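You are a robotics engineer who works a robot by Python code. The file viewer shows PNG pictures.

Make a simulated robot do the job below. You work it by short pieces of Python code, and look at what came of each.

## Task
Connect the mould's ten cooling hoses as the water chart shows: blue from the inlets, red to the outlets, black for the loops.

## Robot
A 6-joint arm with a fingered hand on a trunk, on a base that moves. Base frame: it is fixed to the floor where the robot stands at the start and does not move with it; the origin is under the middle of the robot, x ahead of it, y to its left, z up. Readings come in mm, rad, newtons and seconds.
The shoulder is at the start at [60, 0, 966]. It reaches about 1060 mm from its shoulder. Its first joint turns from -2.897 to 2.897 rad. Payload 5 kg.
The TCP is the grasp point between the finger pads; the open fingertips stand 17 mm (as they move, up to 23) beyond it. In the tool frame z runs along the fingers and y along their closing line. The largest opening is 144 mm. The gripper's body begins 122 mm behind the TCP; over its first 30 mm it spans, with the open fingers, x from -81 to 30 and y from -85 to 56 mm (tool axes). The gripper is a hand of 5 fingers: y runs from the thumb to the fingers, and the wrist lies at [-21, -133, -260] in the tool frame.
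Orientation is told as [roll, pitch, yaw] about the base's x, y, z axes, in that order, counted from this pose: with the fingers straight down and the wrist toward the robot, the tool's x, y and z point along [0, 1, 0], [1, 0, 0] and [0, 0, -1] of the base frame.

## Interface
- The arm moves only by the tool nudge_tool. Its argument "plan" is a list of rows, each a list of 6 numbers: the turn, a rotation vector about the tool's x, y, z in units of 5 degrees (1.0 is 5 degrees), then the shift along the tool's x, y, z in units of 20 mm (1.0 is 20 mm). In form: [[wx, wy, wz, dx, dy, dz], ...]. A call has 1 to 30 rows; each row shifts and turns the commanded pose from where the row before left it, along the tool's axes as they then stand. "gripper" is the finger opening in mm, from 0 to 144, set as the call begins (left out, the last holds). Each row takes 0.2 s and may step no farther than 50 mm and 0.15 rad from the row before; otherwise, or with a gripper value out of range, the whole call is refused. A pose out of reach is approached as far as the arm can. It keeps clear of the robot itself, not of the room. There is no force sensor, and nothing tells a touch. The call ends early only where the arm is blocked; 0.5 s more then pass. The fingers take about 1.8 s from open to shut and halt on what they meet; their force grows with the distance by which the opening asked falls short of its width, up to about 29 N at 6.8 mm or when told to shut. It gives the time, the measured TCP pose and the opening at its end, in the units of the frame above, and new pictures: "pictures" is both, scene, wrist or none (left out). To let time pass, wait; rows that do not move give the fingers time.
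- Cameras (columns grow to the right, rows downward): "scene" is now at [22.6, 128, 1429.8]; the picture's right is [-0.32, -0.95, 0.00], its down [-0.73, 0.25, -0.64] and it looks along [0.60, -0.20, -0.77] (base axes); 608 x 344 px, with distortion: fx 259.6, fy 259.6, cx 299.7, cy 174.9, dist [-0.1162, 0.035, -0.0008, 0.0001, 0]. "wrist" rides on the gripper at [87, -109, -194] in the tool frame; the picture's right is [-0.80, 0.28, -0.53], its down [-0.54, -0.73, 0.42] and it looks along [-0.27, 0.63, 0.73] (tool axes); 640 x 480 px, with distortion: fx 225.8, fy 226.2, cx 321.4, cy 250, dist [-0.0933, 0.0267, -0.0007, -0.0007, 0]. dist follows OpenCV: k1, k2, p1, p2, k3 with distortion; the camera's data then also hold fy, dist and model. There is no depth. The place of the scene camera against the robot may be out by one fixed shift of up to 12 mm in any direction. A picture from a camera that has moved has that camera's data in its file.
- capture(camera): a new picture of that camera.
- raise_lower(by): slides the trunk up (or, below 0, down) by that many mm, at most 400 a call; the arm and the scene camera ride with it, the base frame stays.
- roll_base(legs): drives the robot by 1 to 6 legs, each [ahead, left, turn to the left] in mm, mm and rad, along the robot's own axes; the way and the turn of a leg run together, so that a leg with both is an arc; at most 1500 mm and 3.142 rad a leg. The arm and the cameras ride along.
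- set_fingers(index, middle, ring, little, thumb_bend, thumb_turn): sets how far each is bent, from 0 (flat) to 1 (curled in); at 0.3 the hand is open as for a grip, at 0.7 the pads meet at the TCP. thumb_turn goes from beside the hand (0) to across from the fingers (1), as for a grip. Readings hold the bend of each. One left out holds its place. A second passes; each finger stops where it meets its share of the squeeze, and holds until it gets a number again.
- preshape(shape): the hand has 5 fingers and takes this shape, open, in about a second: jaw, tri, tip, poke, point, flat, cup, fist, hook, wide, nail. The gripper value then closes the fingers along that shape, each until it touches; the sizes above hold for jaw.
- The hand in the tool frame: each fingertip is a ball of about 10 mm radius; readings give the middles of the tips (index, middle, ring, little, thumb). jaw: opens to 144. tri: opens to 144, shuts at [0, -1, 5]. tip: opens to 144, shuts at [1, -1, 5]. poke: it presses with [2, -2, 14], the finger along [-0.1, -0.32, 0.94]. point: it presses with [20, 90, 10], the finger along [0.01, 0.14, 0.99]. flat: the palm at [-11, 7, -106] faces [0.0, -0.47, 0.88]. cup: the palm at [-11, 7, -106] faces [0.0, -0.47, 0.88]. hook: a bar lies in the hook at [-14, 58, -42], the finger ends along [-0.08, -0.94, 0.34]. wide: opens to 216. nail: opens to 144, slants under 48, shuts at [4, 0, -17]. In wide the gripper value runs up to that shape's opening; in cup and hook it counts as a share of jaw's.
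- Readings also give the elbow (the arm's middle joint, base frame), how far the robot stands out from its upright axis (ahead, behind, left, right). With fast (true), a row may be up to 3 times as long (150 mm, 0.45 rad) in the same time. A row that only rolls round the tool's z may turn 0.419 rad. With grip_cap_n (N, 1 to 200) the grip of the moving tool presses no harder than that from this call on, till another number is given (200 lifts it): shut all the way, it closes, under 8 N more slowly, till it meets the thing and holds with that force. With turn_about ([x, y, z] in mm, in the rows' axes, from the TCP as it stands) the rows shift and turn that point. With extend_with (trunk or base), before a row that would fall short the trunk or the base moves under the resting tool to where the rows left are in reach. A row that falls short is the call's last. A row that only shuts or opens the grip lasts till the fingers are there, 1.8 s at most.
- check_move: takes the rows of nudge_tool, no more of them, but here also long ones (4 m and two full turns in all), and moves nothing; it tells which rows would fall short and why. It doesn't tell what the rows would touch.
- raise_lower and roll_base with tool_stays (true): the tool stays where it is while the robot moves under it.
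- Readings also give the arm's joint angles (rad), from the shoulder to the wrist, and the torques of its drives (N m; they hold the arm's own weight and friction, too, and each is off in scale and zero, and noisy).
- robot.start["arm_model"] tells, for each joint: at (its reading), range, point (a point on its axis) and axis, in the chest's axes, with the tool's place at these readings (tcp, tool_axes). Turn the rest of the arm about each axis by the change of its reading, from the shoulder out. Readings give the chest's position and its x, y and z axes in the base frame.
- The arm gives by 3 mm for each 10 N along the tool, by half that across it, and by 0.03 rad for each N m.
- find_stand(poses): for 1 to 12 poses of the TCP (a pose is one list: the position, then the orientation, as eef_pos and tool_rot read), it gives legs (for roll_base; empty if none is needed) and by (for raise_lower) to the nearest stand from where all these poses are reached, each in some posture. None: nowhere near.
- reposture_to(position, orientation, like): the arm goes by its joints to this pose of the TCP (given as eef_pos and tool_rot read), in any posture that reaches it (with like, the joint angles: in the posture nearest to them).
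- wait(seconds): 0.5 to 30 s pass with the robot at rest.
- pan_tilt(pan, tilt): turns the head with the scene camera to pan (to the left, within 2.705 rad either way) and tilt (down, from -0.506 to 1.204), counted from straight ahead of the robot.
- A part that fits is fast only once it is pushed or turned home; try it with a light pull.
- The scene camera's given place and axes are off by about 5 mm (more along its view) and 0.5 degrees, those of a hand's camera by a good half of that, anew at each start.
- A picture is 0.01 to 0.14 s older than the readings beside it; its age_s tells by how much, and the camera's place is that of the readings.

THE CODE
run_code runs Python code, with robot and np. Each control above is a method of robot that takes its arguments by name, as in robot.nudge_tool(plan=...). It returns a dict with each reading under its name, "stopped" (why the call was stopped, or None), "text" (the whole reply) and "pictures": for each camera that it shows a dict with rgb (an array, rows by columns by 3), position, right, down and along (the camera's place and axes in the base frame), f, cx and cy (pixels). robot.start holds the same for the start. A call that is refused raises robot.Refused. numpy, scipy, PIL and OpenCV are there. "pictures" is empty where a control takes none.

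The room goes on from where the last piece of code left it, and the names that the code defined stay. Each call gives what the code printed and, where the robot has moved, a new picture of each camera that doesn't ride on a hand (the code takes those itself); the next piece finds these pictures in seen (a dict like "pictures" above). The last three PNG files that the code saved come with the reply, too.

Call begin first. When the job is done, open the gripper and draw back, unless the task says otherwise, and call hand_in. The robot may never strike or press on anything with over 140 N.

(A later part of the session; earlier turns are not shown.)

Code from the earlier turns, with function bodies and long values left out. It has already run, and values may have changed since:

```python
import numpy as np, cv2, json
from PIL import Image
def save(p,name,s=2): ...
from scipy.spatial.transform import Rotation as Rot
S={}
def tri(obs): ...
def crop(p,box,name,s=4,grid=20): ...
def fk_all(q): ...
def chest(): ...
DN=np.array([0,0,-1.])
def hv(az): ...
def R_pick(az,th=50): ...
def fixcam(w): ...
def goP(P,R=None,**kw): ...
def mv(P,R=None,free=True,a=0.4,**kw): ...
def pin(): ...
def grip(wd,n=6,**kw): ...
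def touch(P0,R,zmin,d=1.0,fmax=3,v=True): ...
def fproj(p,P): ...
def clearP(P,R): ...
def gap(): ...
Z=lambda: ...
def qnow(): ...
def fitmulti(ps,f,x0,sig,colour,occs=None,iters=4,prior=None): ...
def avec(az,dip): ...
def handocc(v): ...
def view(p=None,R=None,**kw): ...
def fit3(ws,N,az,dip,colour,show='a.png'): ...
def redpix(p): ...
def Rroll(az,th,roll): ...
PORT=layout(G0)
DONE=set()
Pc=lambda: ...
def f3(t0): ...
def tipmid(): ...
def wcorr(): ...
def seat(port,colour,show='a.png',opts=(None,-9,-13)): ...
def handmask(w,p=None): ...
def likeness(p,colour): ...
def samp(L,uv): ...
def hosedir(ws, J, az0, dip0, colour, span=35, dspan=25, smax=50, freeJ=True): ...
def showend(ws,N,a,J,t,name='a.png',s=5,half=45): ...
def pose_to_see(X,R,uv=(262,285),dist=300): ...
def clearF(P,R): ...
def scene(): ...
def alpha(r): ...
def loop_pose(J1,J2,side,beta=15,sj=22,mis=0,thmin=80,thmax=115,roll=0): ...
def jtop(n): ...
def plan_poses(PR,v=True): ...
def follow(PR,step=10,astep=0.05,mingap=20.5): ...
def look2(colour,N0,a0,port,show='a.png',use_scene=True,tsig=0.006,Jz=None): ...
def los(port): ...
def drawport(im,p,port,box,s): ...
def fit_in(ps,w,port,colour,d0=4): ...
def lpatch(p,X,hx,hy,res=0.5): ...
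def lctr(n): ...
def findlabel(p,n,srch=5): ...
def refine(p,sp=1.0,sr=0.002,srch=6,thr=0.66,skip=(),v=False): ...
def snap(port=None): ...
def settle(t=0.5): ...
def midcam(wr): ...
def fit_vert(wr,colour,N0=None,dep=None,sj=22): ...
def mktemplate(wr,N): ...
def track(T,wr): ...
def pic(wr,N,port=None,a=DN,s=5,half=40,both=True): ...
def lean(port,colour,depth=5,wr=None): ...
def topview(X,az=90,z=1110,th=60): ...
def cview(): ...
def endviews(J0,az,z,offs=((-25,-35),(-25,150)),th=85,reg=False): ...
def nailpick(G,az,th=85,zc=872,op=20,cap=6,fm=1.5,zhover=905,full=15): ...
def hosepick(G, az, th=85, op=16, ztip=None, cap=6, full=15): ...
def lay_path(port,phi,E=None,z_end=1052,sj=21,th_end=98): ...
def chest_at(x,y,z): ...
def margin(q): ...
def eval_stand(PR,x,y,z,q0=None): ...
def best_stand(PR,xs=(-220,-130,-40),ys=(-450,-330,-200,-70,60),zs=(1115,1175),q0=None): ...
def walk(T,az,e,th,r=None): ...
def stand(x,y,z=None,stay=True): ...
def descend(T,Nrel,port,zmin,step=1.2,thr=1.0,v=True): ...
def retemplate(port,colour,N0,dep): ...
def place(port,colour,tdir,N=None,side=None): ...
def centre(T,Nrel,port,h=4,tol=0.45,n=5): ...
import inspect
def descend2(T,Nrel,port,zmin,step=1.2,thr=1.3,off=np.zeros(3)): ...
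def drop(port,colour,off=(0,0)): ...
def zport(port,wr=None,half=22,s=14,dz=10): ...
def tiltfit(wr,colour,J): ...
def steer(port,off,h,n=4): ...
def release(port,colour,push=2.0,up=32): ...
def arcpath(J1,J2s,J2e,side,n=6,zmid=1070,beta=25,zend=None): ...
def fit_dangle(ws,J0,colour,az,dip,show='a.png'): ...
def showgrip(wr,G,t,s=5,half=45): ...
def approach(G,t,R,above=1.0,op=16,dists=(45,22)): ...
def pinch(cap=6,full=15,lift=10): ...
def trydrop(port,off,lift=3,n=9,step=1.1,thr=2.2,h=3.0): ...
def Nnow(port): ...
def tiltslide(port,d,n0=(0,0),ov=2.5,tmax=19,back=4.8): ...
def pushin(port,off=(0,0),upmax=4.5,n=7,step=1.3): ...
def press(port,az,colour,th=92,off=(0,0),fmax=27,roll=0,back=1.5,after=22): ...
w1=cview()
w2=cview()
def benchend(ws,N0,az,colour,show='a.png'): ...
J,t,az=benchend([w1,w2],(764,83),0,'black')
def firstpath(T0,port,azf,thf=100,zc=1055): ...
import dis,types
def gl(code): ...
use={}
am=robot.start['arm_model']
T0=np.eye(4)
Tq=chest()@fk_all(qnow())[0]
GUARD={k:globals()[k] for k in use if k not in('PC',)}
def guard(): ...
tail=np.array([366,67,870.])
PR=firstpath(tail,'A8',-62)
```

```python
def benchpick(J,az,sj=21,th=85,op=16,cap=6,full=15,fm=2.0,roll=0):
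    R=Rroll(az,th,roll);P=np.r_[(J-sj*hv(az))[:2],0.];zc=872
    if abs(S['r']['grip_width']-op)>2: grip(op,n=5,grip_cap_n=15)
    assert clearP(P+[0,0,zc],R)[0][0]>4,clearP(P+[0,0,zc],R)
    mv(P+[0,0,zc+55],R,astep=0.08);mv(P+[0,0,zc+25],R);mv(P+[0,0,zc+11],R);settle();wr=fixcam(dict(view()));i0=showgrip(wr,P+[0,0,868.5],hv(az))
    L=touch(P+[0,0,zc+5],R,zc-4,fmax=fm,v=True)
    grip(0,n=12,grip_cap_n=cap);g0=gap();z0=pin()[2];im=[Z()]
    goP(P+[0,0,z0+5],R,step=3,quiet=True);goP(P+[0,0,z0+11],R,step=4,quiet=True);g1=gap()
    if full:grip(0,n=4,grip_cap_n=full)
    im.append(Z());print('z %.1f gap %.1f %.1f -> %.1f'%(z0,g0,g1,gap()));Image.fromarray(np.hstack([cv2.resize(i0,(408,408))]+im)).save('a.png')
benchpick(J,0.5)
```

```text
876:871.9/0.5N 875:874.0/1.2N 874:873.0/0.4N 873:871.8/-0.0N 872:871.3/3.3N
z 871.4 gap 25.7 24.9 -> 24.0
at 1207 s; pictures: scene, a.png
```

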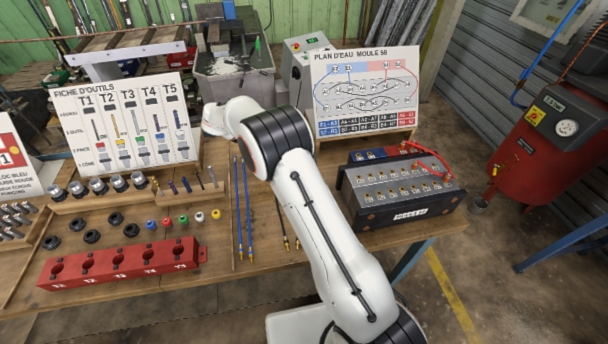

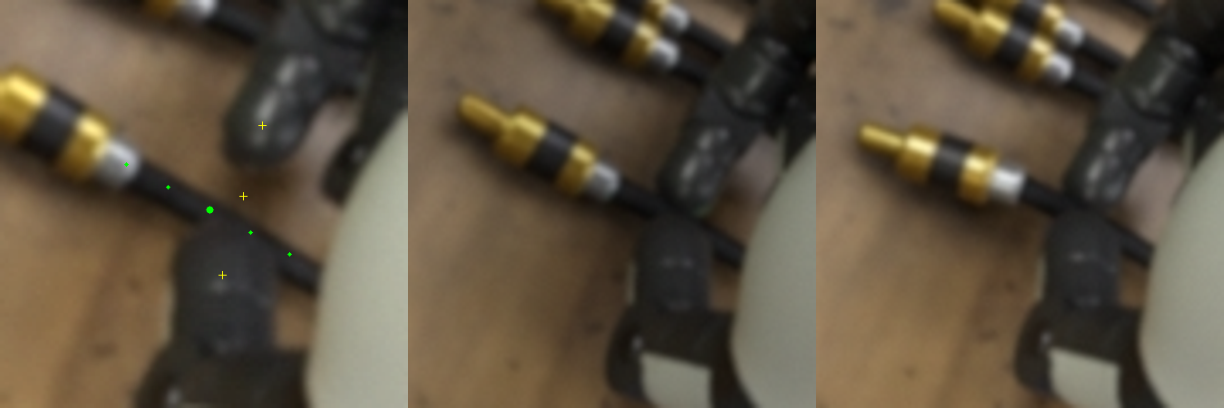

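```python
def firstpath(tail,port,azf,thf=100,zc=1078,a1=-56):
    Pe=PORT[port]-20*hv(azf);Pe[2]=zc
    PR=[walk(tail,2,8,85,r=322),walk(tail,-10,20,80,r=318),walk(tail,-25,30,78,r=315),walk(tail,-42,34,78,r=315),walk(tail,a1,35,80,r=320)]
    P0=PR[-1][0];PR+=[(P0+(Pe-P0)*u+[0,0,(zc-P0[2])*(min(1,2*u)-u)],R_pick(a1+(azf-a1)*min(1,1.5*u),80+(thf-80)*u)) for u in (0.33,0.66,1)];return PR
PR=firstpath(tail,'A8',-74);plan_poses(PR[4:]);follow(PR[:5],step=12,astep=0.06);print(gap());w=view();save(w,'a.png',1.5)
```

```text
[ 513. -150. 1054.] [-0.02  0.39  1.61 -1.12  2.    2.05] 0.000 0.05 (102.1, 'mould', 'curled') (np.float64(69.6), 'mould')
[ 497. -242. 1070.] [ 0.2   0.45  1.47 -1.16  2.14  1.82] 0.000 0.06 (115.7, 'manifold', 'thumb') (np.float64(85.7), 'mould')
[ 481. -334. 1078.] [ 0.41  0.58  1.24 -1.25  2.35  1.54] 0.000 0.08 (123.8, 'manifold', 'thumb') (np.float64(94.0), 'mould')
[ 464. -429. 1078.] [ 0.58  0.77  0.93 -1.46  2.59  1.11] 0.000 0.13 (123.1, 'mould', 'thumb') (np.float64(93.9), 'mould')
17 None
24.048492676257275
at 1217 s; pictures: scene, a.png
```

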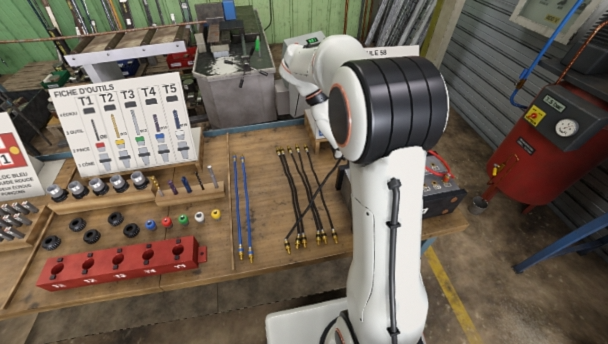

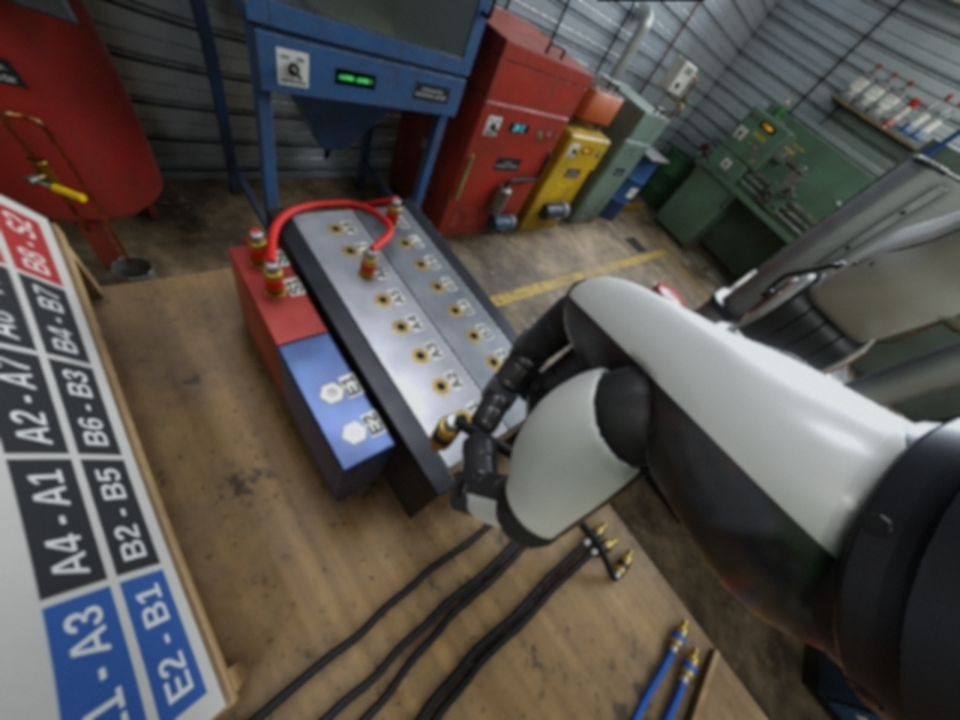

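```python
follow(PR[5:],step=10,astep=0.05);print(gap());settle();wr=snap('A8');save(wr,'a.png',1.5)
N,e=fit_vert(wr,'black');print(wr['n'],N-PORT['A8'],e,N+[0,0,48]-midcam(wr)[0]);Image.fromarray(pic(wr,N,'A8',half=55)).save('b.png')
```

```text
22.306277143441037
8 [-1.    2.33 50.48] 0.21733443439006805 [  4.59 -15.76  -7.56]
at 1227 s; pictures: scene, a.png, b.png
```

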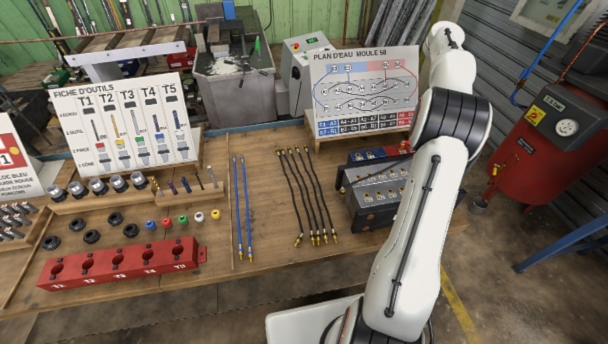

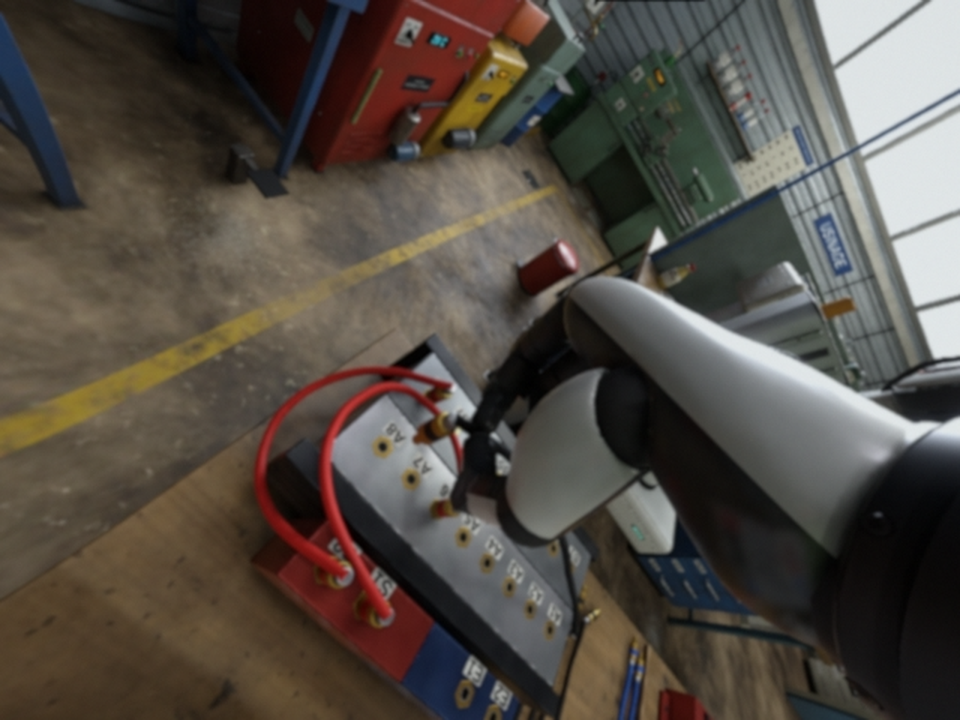

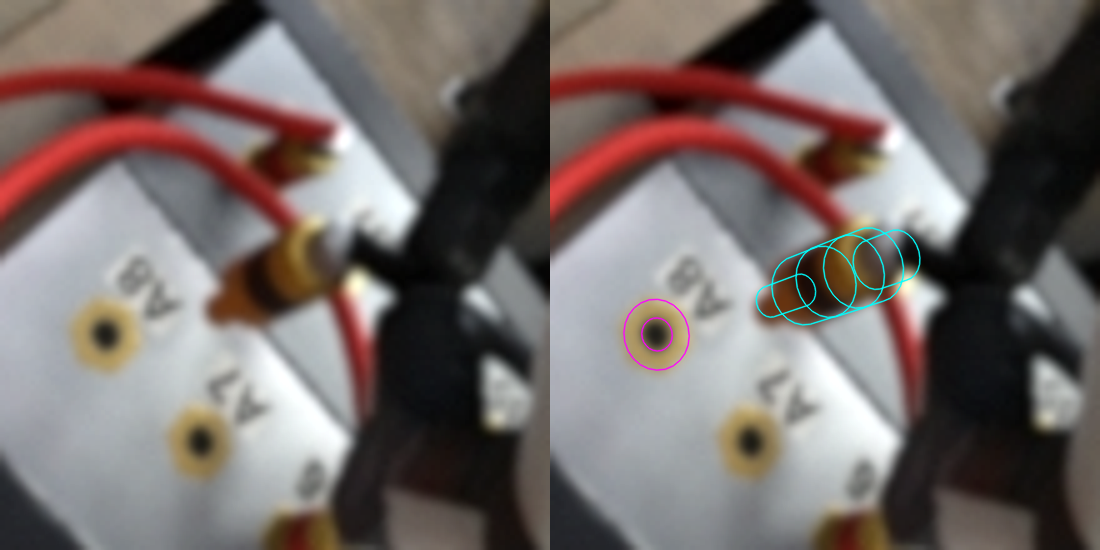

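```python
ims=[]
for k in range(3):
    settle(0.6);wr=snap('A8');N,e=fit_vert(wr,'black',N);N2,a2,e2=tiltfit(wr,'black',N+[0,0,48]);print(N-PORT['A8'],'%.2f'%e,N2-N,'%.2f'%e2);ims.append(pic(wr,N,'A8',half=35,s=7)[:,490:])
Image.fromarray(np.hstack(ims)).save('a.png')
s=scene();crop(s,(290,130,420,260),'b.png',7,0)
```

```text
[-0.03 -1.45 55.81] 0.19 [-0.61 -0.1   0.  ] 0.18
[-0.08 -0.99 55.23] 0.17 [-0.46 -0.02  0.  ] 0.17
[-0.13 -0.83 54.85] 0.18 [-0.47  0.06  0.  ] 0.18
at 1236 s; pictures: scene, a.png, b.png
```

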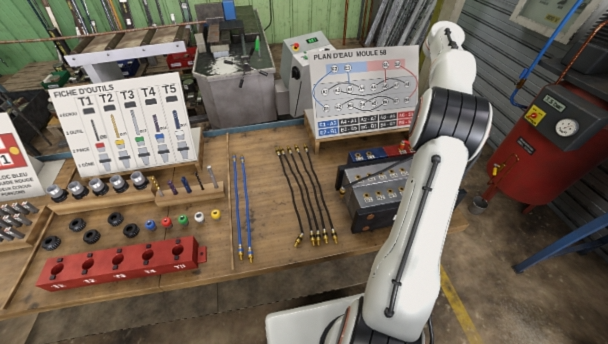

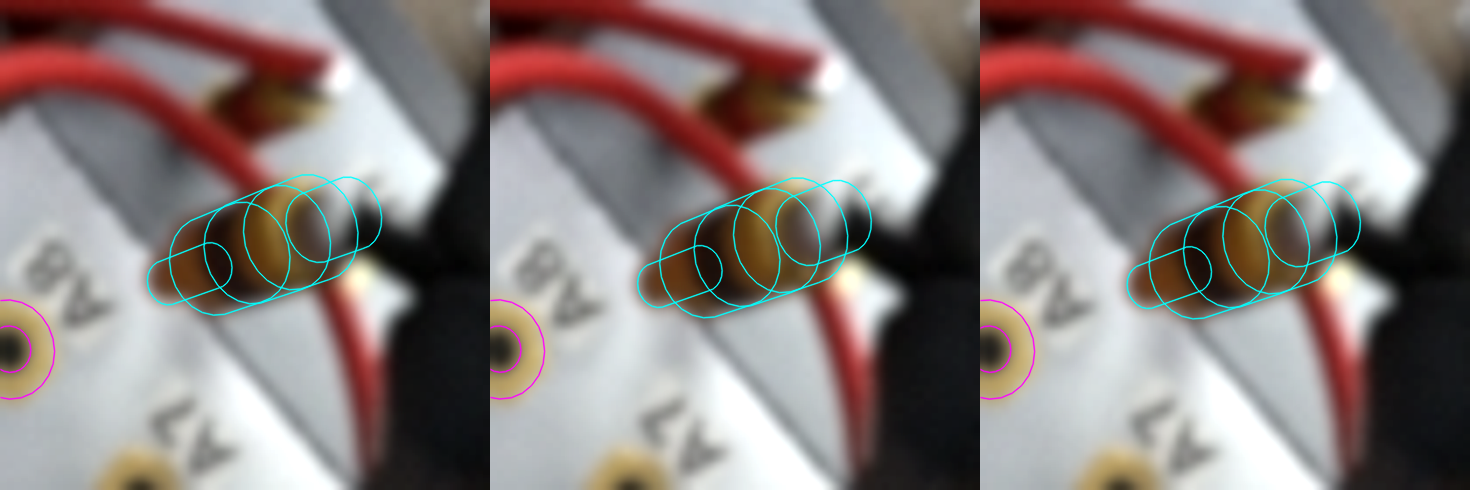

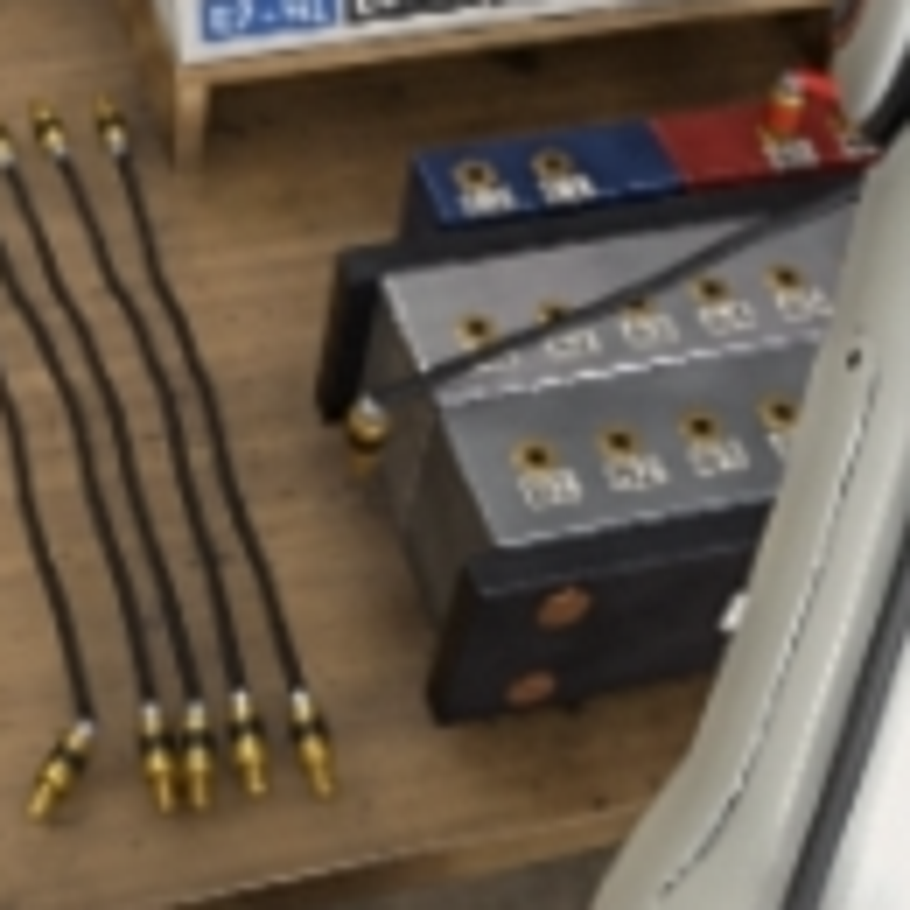

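```python
def calib(port,colour,tdir,N=None):
    settle(0.8);wr=snap(port);N,e=fit_vert(wr,colour,N);tgt=PORT[port]+np.r_[tdir,8]
    d=tgt-N;goP(Pc()+[d[0],d[1],0],step=4,quiet=True);goP(Pc()+[0,0,d[2]],step=4,quiet=True)
    settle(1.0);wr=snap(port);N,e=fit_vert(wr,colour,tgt);print('marks',wr['n'],'at',N-PORT[port],'e %.2f'%e,'swivel-tips',N+[0,0,48]-midcam(wr)[0],'gap %.1f'%gap())
    T=mktemplate(wr,N);Nrel=N-wr['position'];ims=[pic(wr,N,port)]
    wr2,Nf,up=descend(T,Nrel,port,-10);zc=Nf[2]+up;print('touch at %.1f'%zc)
    if up<1.0 or abs(zc)>8.5:
        goP(Pc()+[0,0,10],step=4);Image.fromarray(np.hstack(ims+[pic(wr2,PORT[port]+Nf,port)])).save('b.png');raise RuntimeError('no clean touch')
    Nrel=Nrel*(1+zc/abs(Nrel[2]));goP(Pc()+[0,0,6.5],step=3,quiet=True);S['Nrel']=Nrel;S['ims']=ims;S['T']=T
def enter(port,colour,d,o=2.0):
    d=np.array(d,float)/np.linalg.norm(d);off=o*d;steer(port,off,4,n=1)
    wr,T,Nrel=retemplate(port,colour,S['Nrel'],np.linalg.norm(S['Nrel']));S['T'],S['Nrel']=T,Nrel;i1=pic(wr,wr['position']+Nrel,port)
    steer(port,off,3.0);wr2,Nf,up=descend(T,Nrel,port,-7.5,thr=1.5);dep=-(Nf[2]+up);print(port,'first depth %.1f'%dep,'xy',Nf[:2])
    Image.fromarray(np.hstack(S['ims'][:1]+[i1])).save('b.png')
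    if dep<2.6: dep=tiltslide(port,d,n0=off)
    return dep
mv(Pc()+[0,0,-30],R_pick(-74,104),step=6,astep=0.03)
calib('A8','black',(11,-4));dep=enter('A8','black',(0.93,-0.37))
```

```text
marks 4 at [10.41 -2.62  7.85] e 0.17 swivel-tips [  5.26 -18.71  -6.33] gap 22.3
   6.2:0.1/-0.3 4.0:0.1/-0.3 3.2:0.4/-0.1 2.4:0.2/-0.2 1.3:0.4/-0.2 -0.3:0.8/-0.6 -1.4:0.1/-0.5 -2.4:1.3/-0.2
touch at -1.3
steer [12.   -2.09  6.23] 0
steer [ 1.66 -1.14  3.2 ] 3
   1.7:-1.2/1.1 0.2:-1.0/1.1 -0.9:-1.0/0.6 -1.0:-0.8/0.5 -1.9:0.2/0.9 -2.4:0.9/0.7 -2.9:2.3/0.3
A8 first depth 0.2 xy [1.75 0.18]
tilted [19.46 -7.78 -9.68] gap 21.6
back [ 0.63 -1.02 -4.2 ] 1.0/0.9 depth 3.2 gap 22.6
at 1281 s; pictures: scene, b.png, a.png
```

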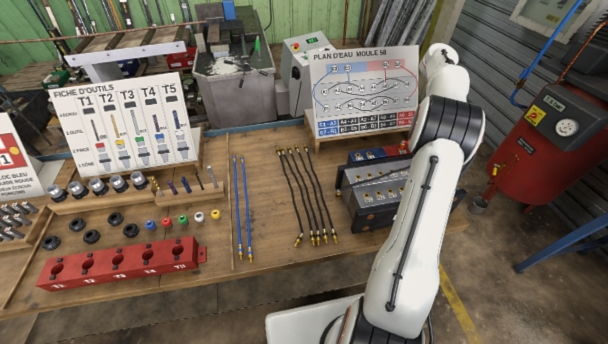

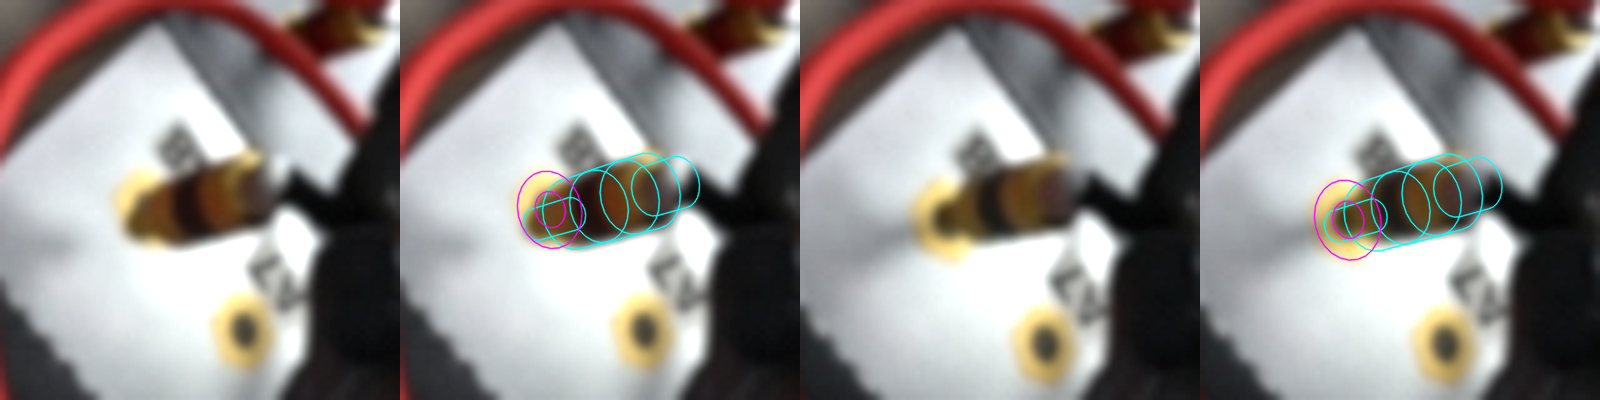

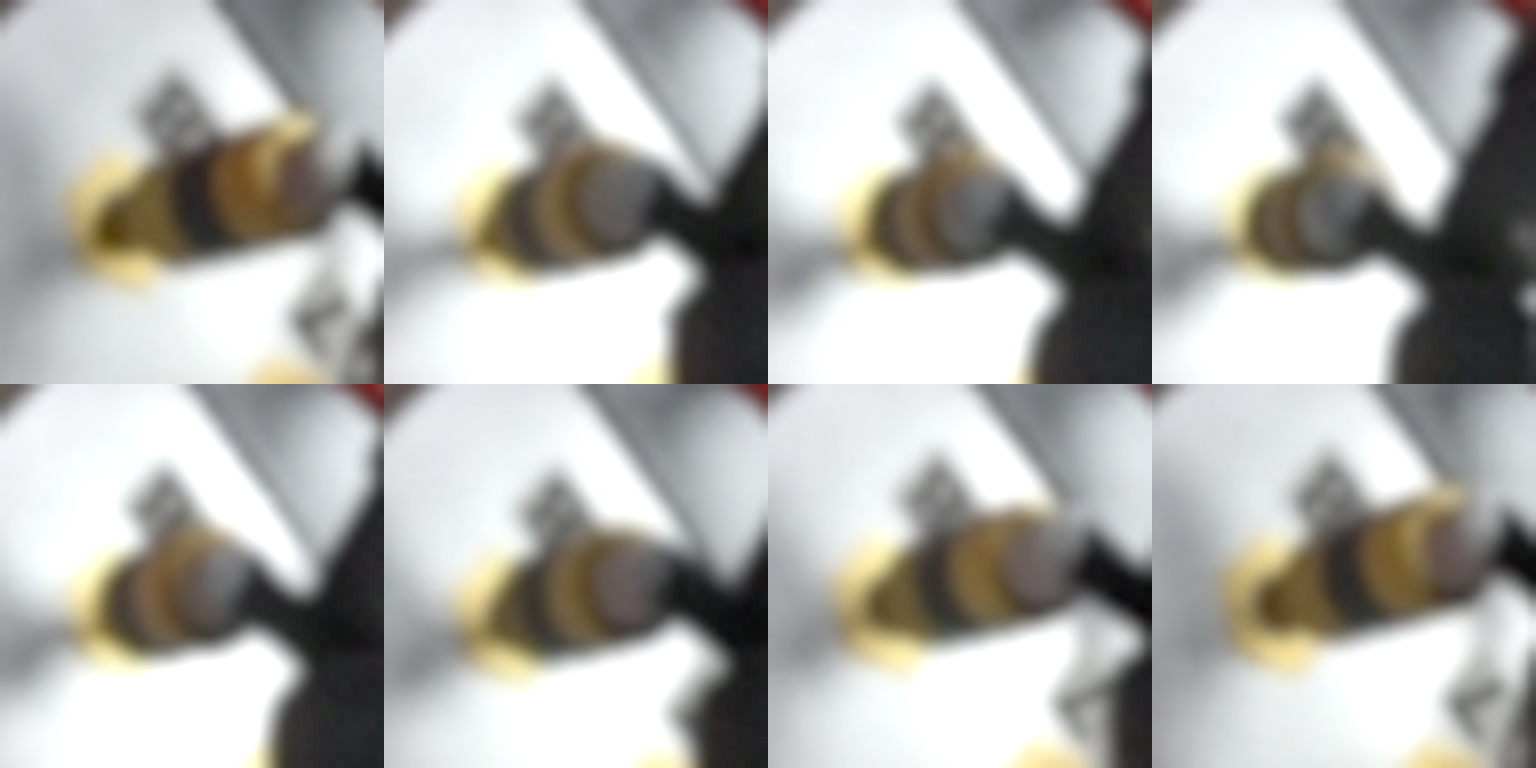

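```python
dep=pushin('A8',(0,0),upmax=3.8);assert dep>3.2
top=release('A8','black')
```

```text
(-0.7,-0.4) d3.7 u1.5/0.8 g22.6 (0.1,-0.3) d4.7 u2.2/0.7 g21.1
gap 21.1
lean: top at [-4.27 -1.12 42.77] e 0.19
at 1291 s; pictures: scene, a.png
```

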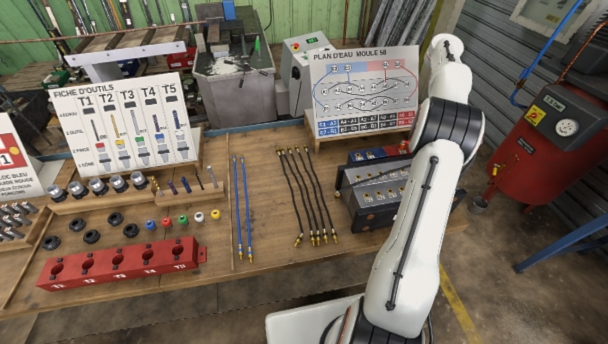

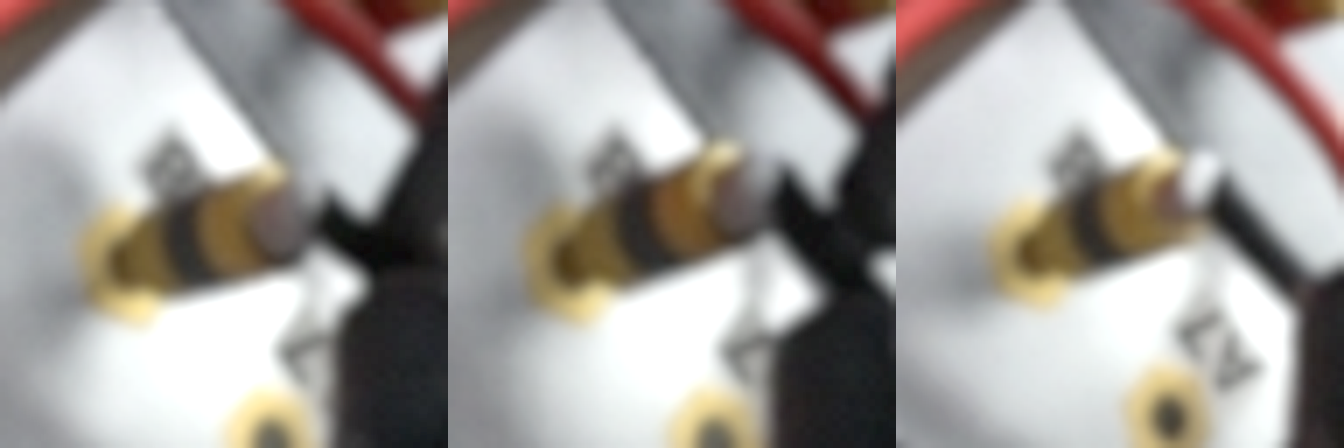

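```python
dep=press('A8',-74,'black',off=top*0.8)
```

```text
A8 press 58.0/1 56.1/1 54.9/4 53.9/5 53.5/6 50.7/4 51.6/7 49.9/8 48.4/9 49.3/13 49.0/13 47.6/16 47.6/19 43.0/17 43.5/21 43.2/25 43.0/28 F [-0.51  1.17 27.53] xy [-1.01  0.85] gap 13.9
A8 depth 14.3 e 0.14
at 1311 s; pictures: scene, a.png
```

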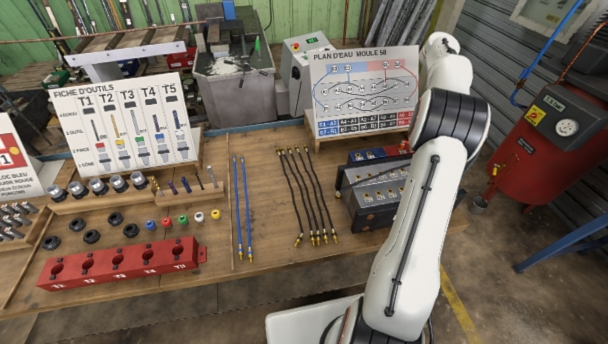

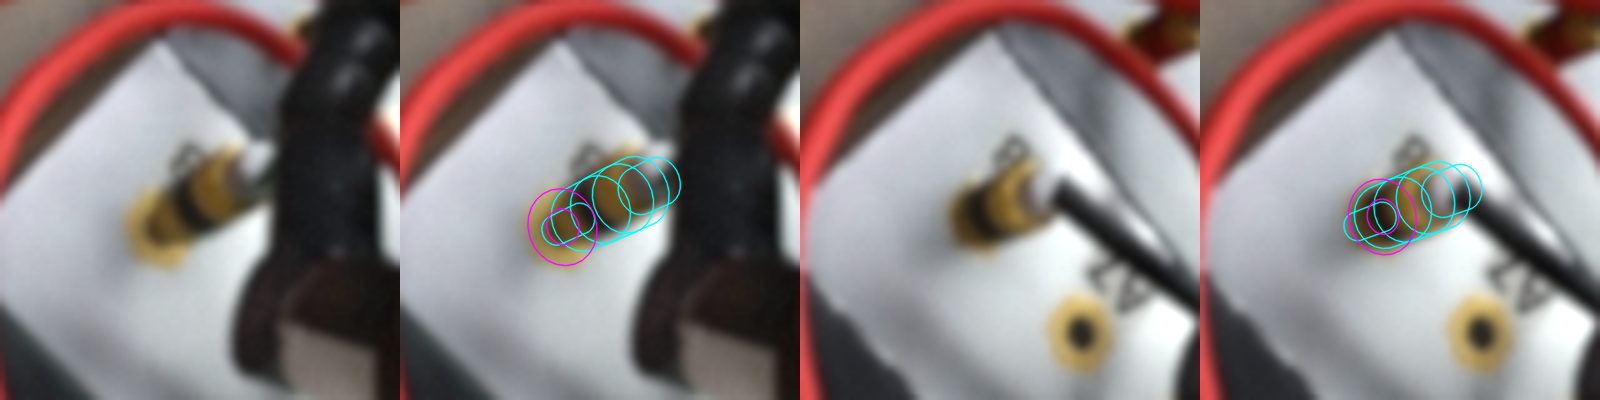

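```python
DONE.add('A8');mv(Pc()+[0,20,60])
def secondpath(p1,p2,J,side,beta=30,zmid=1070,n=6,zend=75,first=60):
    J1=jtop(p1);J2e=PORT[p2]+[0,0,zend];u=(J1-J)[:2]/np.linalg.norm((J1-J)[:2]);out=[]
    for z,b in ((J[2]+0.45*(zmid-J[2]),first),(zmid-15,(first+beta)/2)):
        J2=np.r_[J[:2],z];r=np.linalg.norm(J2-J1);rt=min(r,335 if b==first else 318);h=np.sqrt(rt**2-(z-J1[2])**2);J2[:2]=J1[:2]-u*h
        out.append(loop_pose(J1,J2,side,beta=b))
    return out+arcpath(J1,J2,J2e,side,n=n,zmid=zmid,beta=beta,zend=J2e[2])
L=secondpath('A8','A5',np.array([410,-115,950.]),-1)
for l in L:print(np.round(l[0]),'%.0f %.0f'%l[2:])
PR=[(np.array([414,-135,965.]),R_pick(100,112))]+[l[:2] for l in L]+[(PORT['A5']+[0,0,42],R_pick(195,92))]
print(best_stand(PR,xs=(-260,-200,-140),ys=(-450,-330,-200,-70),zs=(1090,1160)))
```

```text
[ 418. -137. 1015.] 113 21
[ 426. -156. 1064.] 125 16
[ 444. -184. 1078.] 141 13
[ 458. -213. 1080.] 150 18
[ 468. -243. 1081.] 157 21
[ 477. -273. 1082.] 164 25
[ 483. -305. 1083.] 169 27
[ 487. -334. 1061.] -180 32
z 1090 x -260 [ 0.41  0.25 -1.   -1.  ]
z 1090 x -200 [ 0.47  0.26  0.01 -1.  ]
z 1090 x -140 [ 0.35  0.21  0.   -1.  ]
z 1160 x -260 [ 0.47  0.27 -1.   -1.  ]
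z 1160 x -200 [ 0.4   0.22  0.04 -1.  ]
z 1160 x -140 [ 0.34  0.15 -1.    0.1 ]
(np.float64(0.46756911390506417), -260, -450, 1160)
at 1312 s; pictures: scene
```

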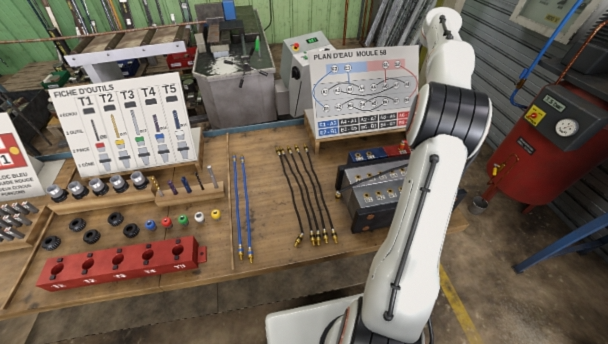

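```python
mv(np.array([480,-330,1130.]),R_pick(-20,88),astep=0.1);stand(-215,-450,1120)
PRv=[(np.array([460,-250,1120.]),R_pick(45,85)),(np.array([420,-150,1060.]),R_pick(100,88))];plan_poses(PRv)
for P,R in PRv: mv(P,R,astep=0.07)
grip(16,n=5,grip_cap_n=15);w1=refine(cview());s=scene()
Image.fromarray(np.hstack([crop(w1,(200,200,360,360),None,4,20),crop(s,np.r_[fproj(s,np.array([410,-115,950.]))[0]-32,fproj(s,np.array([410,-115,950.]))[0]+32].astype(int),None,10,10)])).save('a.png')
```

```text
stand [-209.4, -457.9, -0.004] [-208.2, -454.6, 1111.6] [-0.38  0.81  0.73 -1.6   2.61  1.12]
[ 460. -250. 1120.] [-0.51  0.31  1.54 -1.04  1.31  1.21] 0.000 0.17 (166.0, 'mould', 'thumb') (np.float64(136.0), 'mould')
[ 420. -150. 1060.] [-0.52  0.24  1.78 -0.51  0.6   0.45] 0.000 0.14 (106.0, 'mould', 'thumb') (np.float64(76.2), 'mould')
16 None
at 1335 s; pictures: scene, a.png
```

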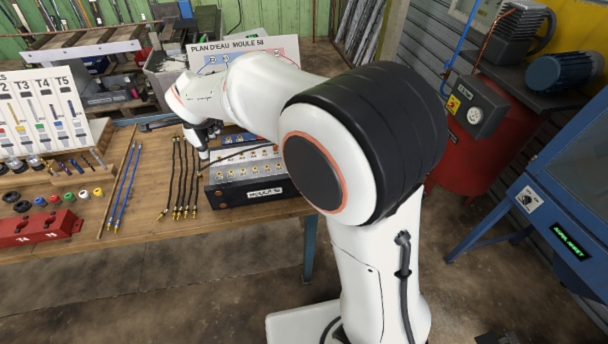

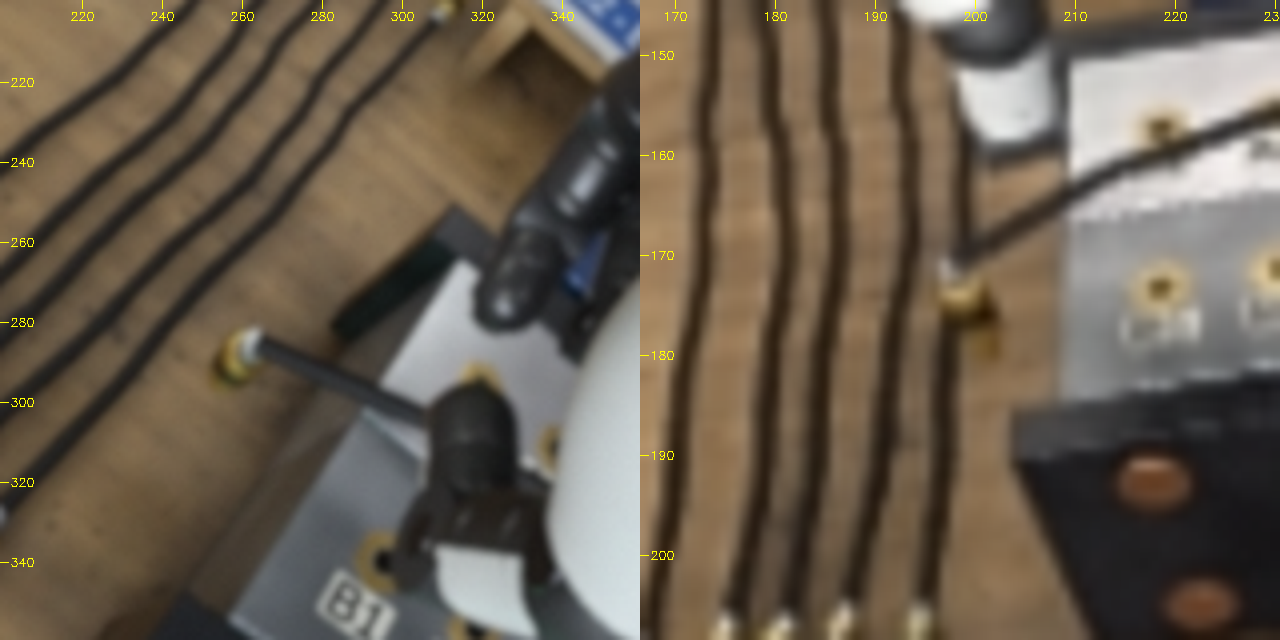

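```python
J0,e=tri([(w1,(264,286)),(s,(197.5,171))]);print(J0,e)
def moreviews(J0,az,specs,th=90):
    n=hv(az);yv=np.cross(DN,n);ws=[]
    for a,b,z in specs:
        P=np.r_[J0[:2],z]+a*n+b*yv;R=R_pick(az,th);assert clearF(P,R)[0]>35 and clearP(P,R)[0][0]>25,(clearF(P,R),clearP(P,R));mv(P,R,astep=0.08);w=cview();wr=refine(w);ws.append(wr if wr['n']>=3 else w);print('marks',wr['n'])
    return ws
ws=[w1]+moreviews(J0,100,((-60,110,1070),(-15,15,1030)))
J,t,az,dip=fit_dangle(ws,J0,'black',100,28)
```

```text
[ 433.97 -110.9   958.92] [array([-0.3,  0. ]), array([ 0.1, -0.1])]
marks 9
marks 12
J [ 435.82 -110.53  954.79] tilt [4.73 1.88] e 0.17 hose az 95.1 dip 22.4 off [1.02 0.02 0.33] sc 0.15
at 1338 s; pictures: scene, a.png
```

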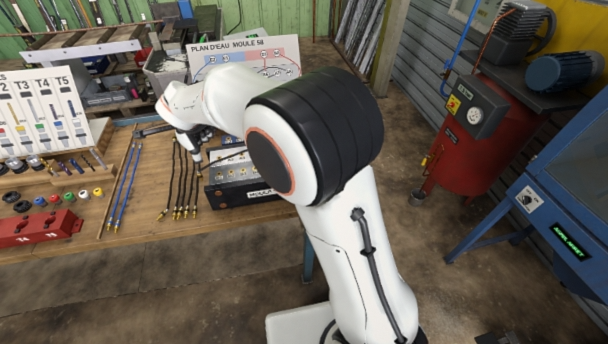

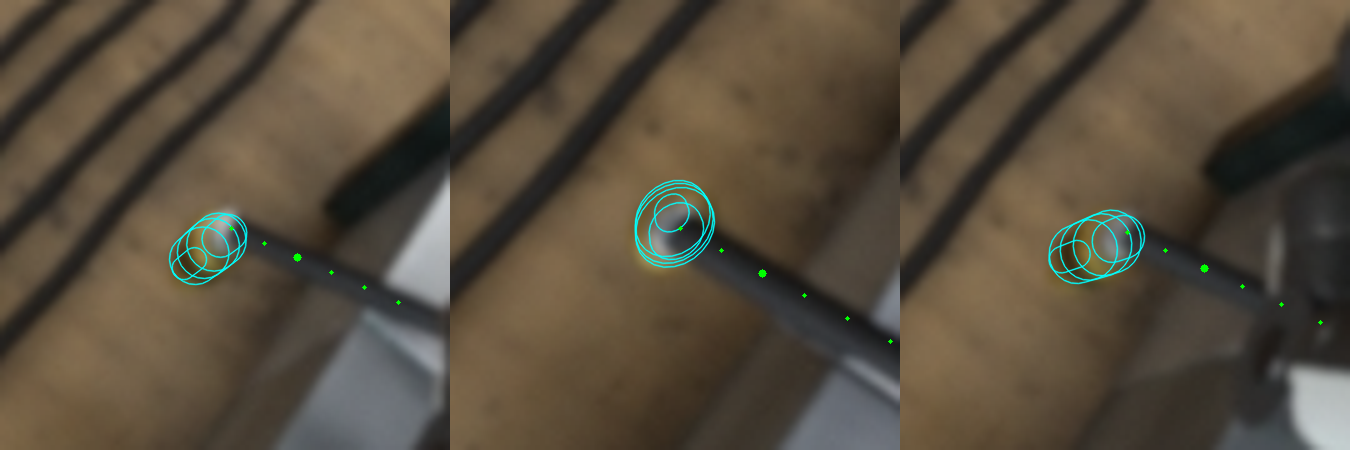

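```python
def fit_dangle(ws,J0,colour,az,dip,show='a.png'):
    f=lambda x:(x[:3]+48*DN,DN)
    x,e=fitmulti(ws,f,np.r_[J0],[.5,.5,.5],colour,[handocc(w) if 'tips' in w else None for w in ws]);N,a=f(x);J=x[:3]
    az,dip,J2,sc=hosedir(ws,J,az,dip,colour);t=avec(az,dip);print('J',J,'e %.2f'%e,'hose az %.1f dip %.1f'%(az,dip),'off',J2-J,'sc %.2f'%sc)
    showend(ws,N,a,J2,t,show,s=7,half=35);return J2,t,az,dip
J,t,az,dip=fit_dangle(ws,J0,'black',96,24);print('at edge',J-t*(J[1]+151)/t[1])
```

```text
J [ 436.02 -110.16  955.92] e 0.18 hose az 94.4 dip 21.2 off [1.09 0.04 0.35] sc 0.16
at edge [ 440.29 -151.    972.18]
at 1338 s; pictures: a.png
```

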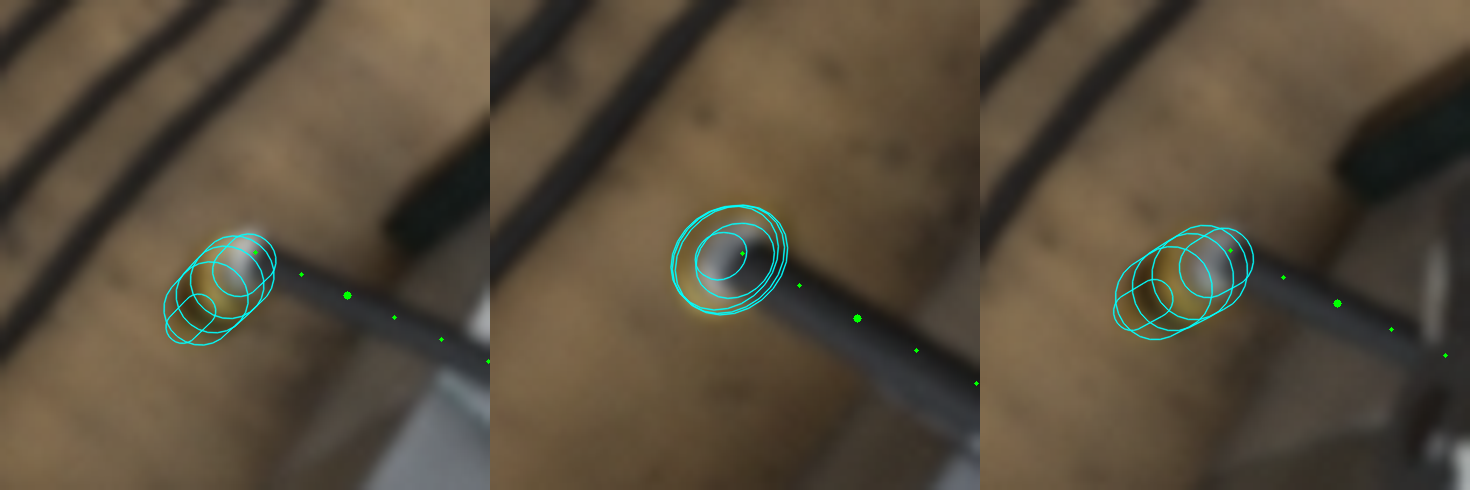

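```python
J=np.array([436.1,-110.2,956.4]);az,dip=95,24;t=avec(az,dip);G=J-20*t;R=R_pick(94,110);print(clearP(G,R),clearF(G,R));approach(G,t,R,above=0.8)
```

```text
((17.2, 'plateF', 'thumb'), array([-0.7 ,  0.56,  1.58, -1.16,  0.96,  0.84]), np.float64(0.0)) (np.float64(9.7), 'mould')
((17.2, 'plateF', 'thumb'), array([-0.7 ,  0.56,  1.58, -1.16,  0.96,  0.84]), np.float64(0.0)) (np.float64(9.7), 'mould')
45 marks 5 err(tool) [ 0.17 -0.52  1.4 ]
22 marks 3 err(tool) [ 0.61  0.42 -0.16]
0.8 marks 3 err(tool) [-1.2  -0.08  0.61]
at 1344 s; pictures: scene, a.png
```

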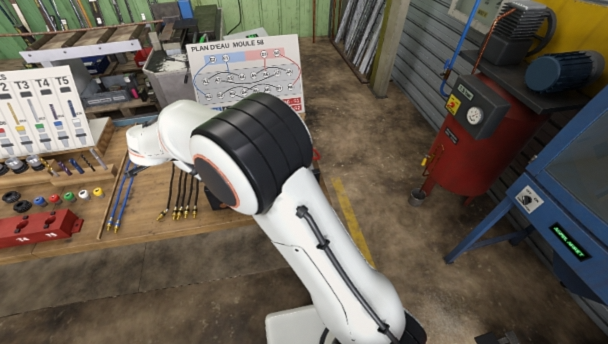

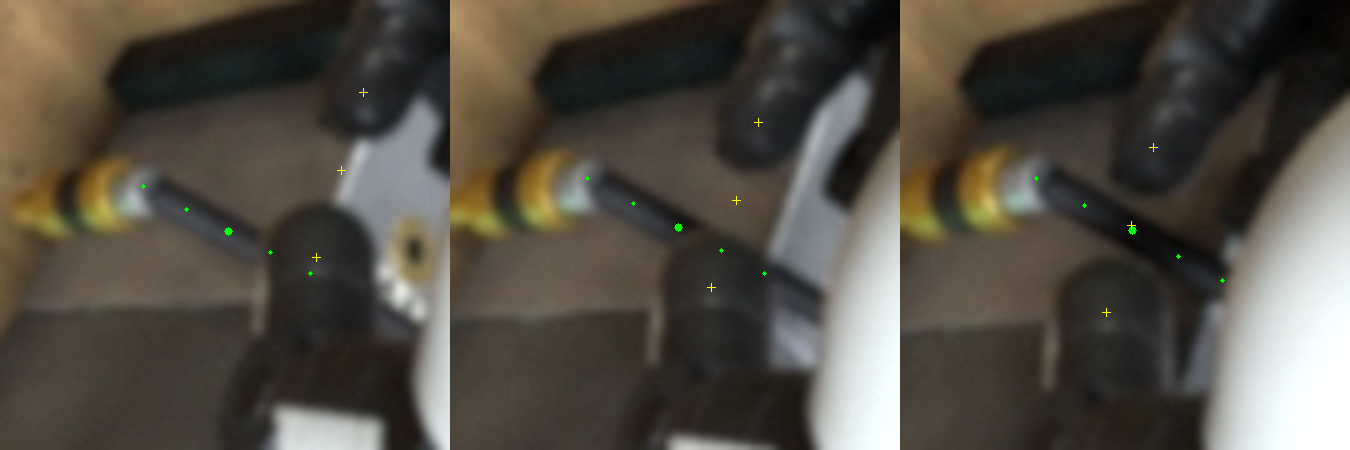

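```python
pinch();L=secondpath('A8','A5',J,-1,beta=32,zmid=1072)
for l in L:print(np.round(l[0]),'%.0f %.0f'%l[2:])
plan_poses([l[:2] for l in L])
```

```text
gap 25.0 -> 23.4
[ 443. -134. 1019.] 108 20
[ 449. -154. 1066.] 120 16
[ 461. -183. 1080.] 136 14
[ 470. -213. 1082.] 146 19
[ 476. -243. 1083.] 154 23
[ 481. -274. 1084.] 161 26
[ 485. -305. 1085.] 166 29
[ 487. -334. 1061.] 180 33
[ 443. -134. 1019.] [-0.65  0.42  1.64 -1.02  0.78  0.56] 0.000 0.10 (62.8, 'mould', 'thumb') (np.float64(38.1), 'mould')
[ 449. -154. 1066.] [-0.54  0.31  1.68 -0.61  0.62  0.07] 0.000 0.20 (109.9, 'mould', 'thumb') (np.float64(82.3), 'mould')
[ 461. -183. 1080.] [-0.39  0.29  1.67 -0.01  0.59 -0.75] 0.000 0.29 (124.6, 'mould', 'thumb') (np.float64(96.1), 'mould')
[ 470. -213. 1082.] [-0.32  0.27  1.7   0.19  0.58 -1.16] 0.000 0.21 (125.2, 'mould', 'thumb') (np.float64(97.9), 'mould')
[ 476. -243. 1083.] [-0.25  0.25  1.73  0.39  0.61 -1.55] 0.000 0.20 (125.4, 'mould', 'thumb') (np.float64(99.2), 'mould')
[ 481. -274. 1084.] [-0.16  0.25  1.73  0.53  0.7  -1.89] 0.000 0.17 (125.7, 'mould', 'thumb') (np.float64(100.3), 'mould')
[ 485. -305. 1085.] [-0.08  0.27  1.7   0.57  0.84 -2.11] 0.000 0.12 (126.6, 'mould', 'thumb') (np.float64(101.2), 'mould')
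[ 487. -334. 1061.] [ 0.02  0.37  1.62  0.57  1.09 -2.49] 0.000 0.14 (102.5, 'mould', 'thumb') (np.float64(77.0), 'mould')
14 None
at 1350 s; pictures: scene, a.png
```

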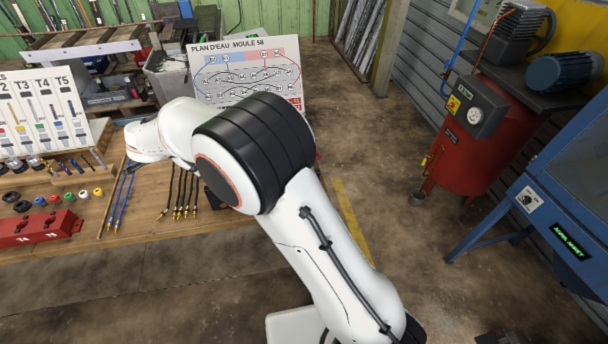

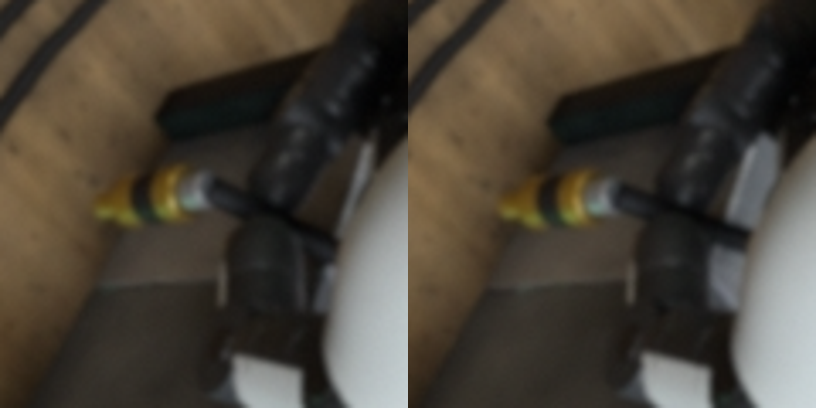

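```python
follow([l[:2] for l in L[:3]],astep=0.04);print(gap());s=scene();crop(s,(170,80,330,220),'a.png',6,0);w=view();save(w,'b.png',1.5)
```

```text
23.46188398232333
at 1360 s; pictures: scene, a.png, b.png
```

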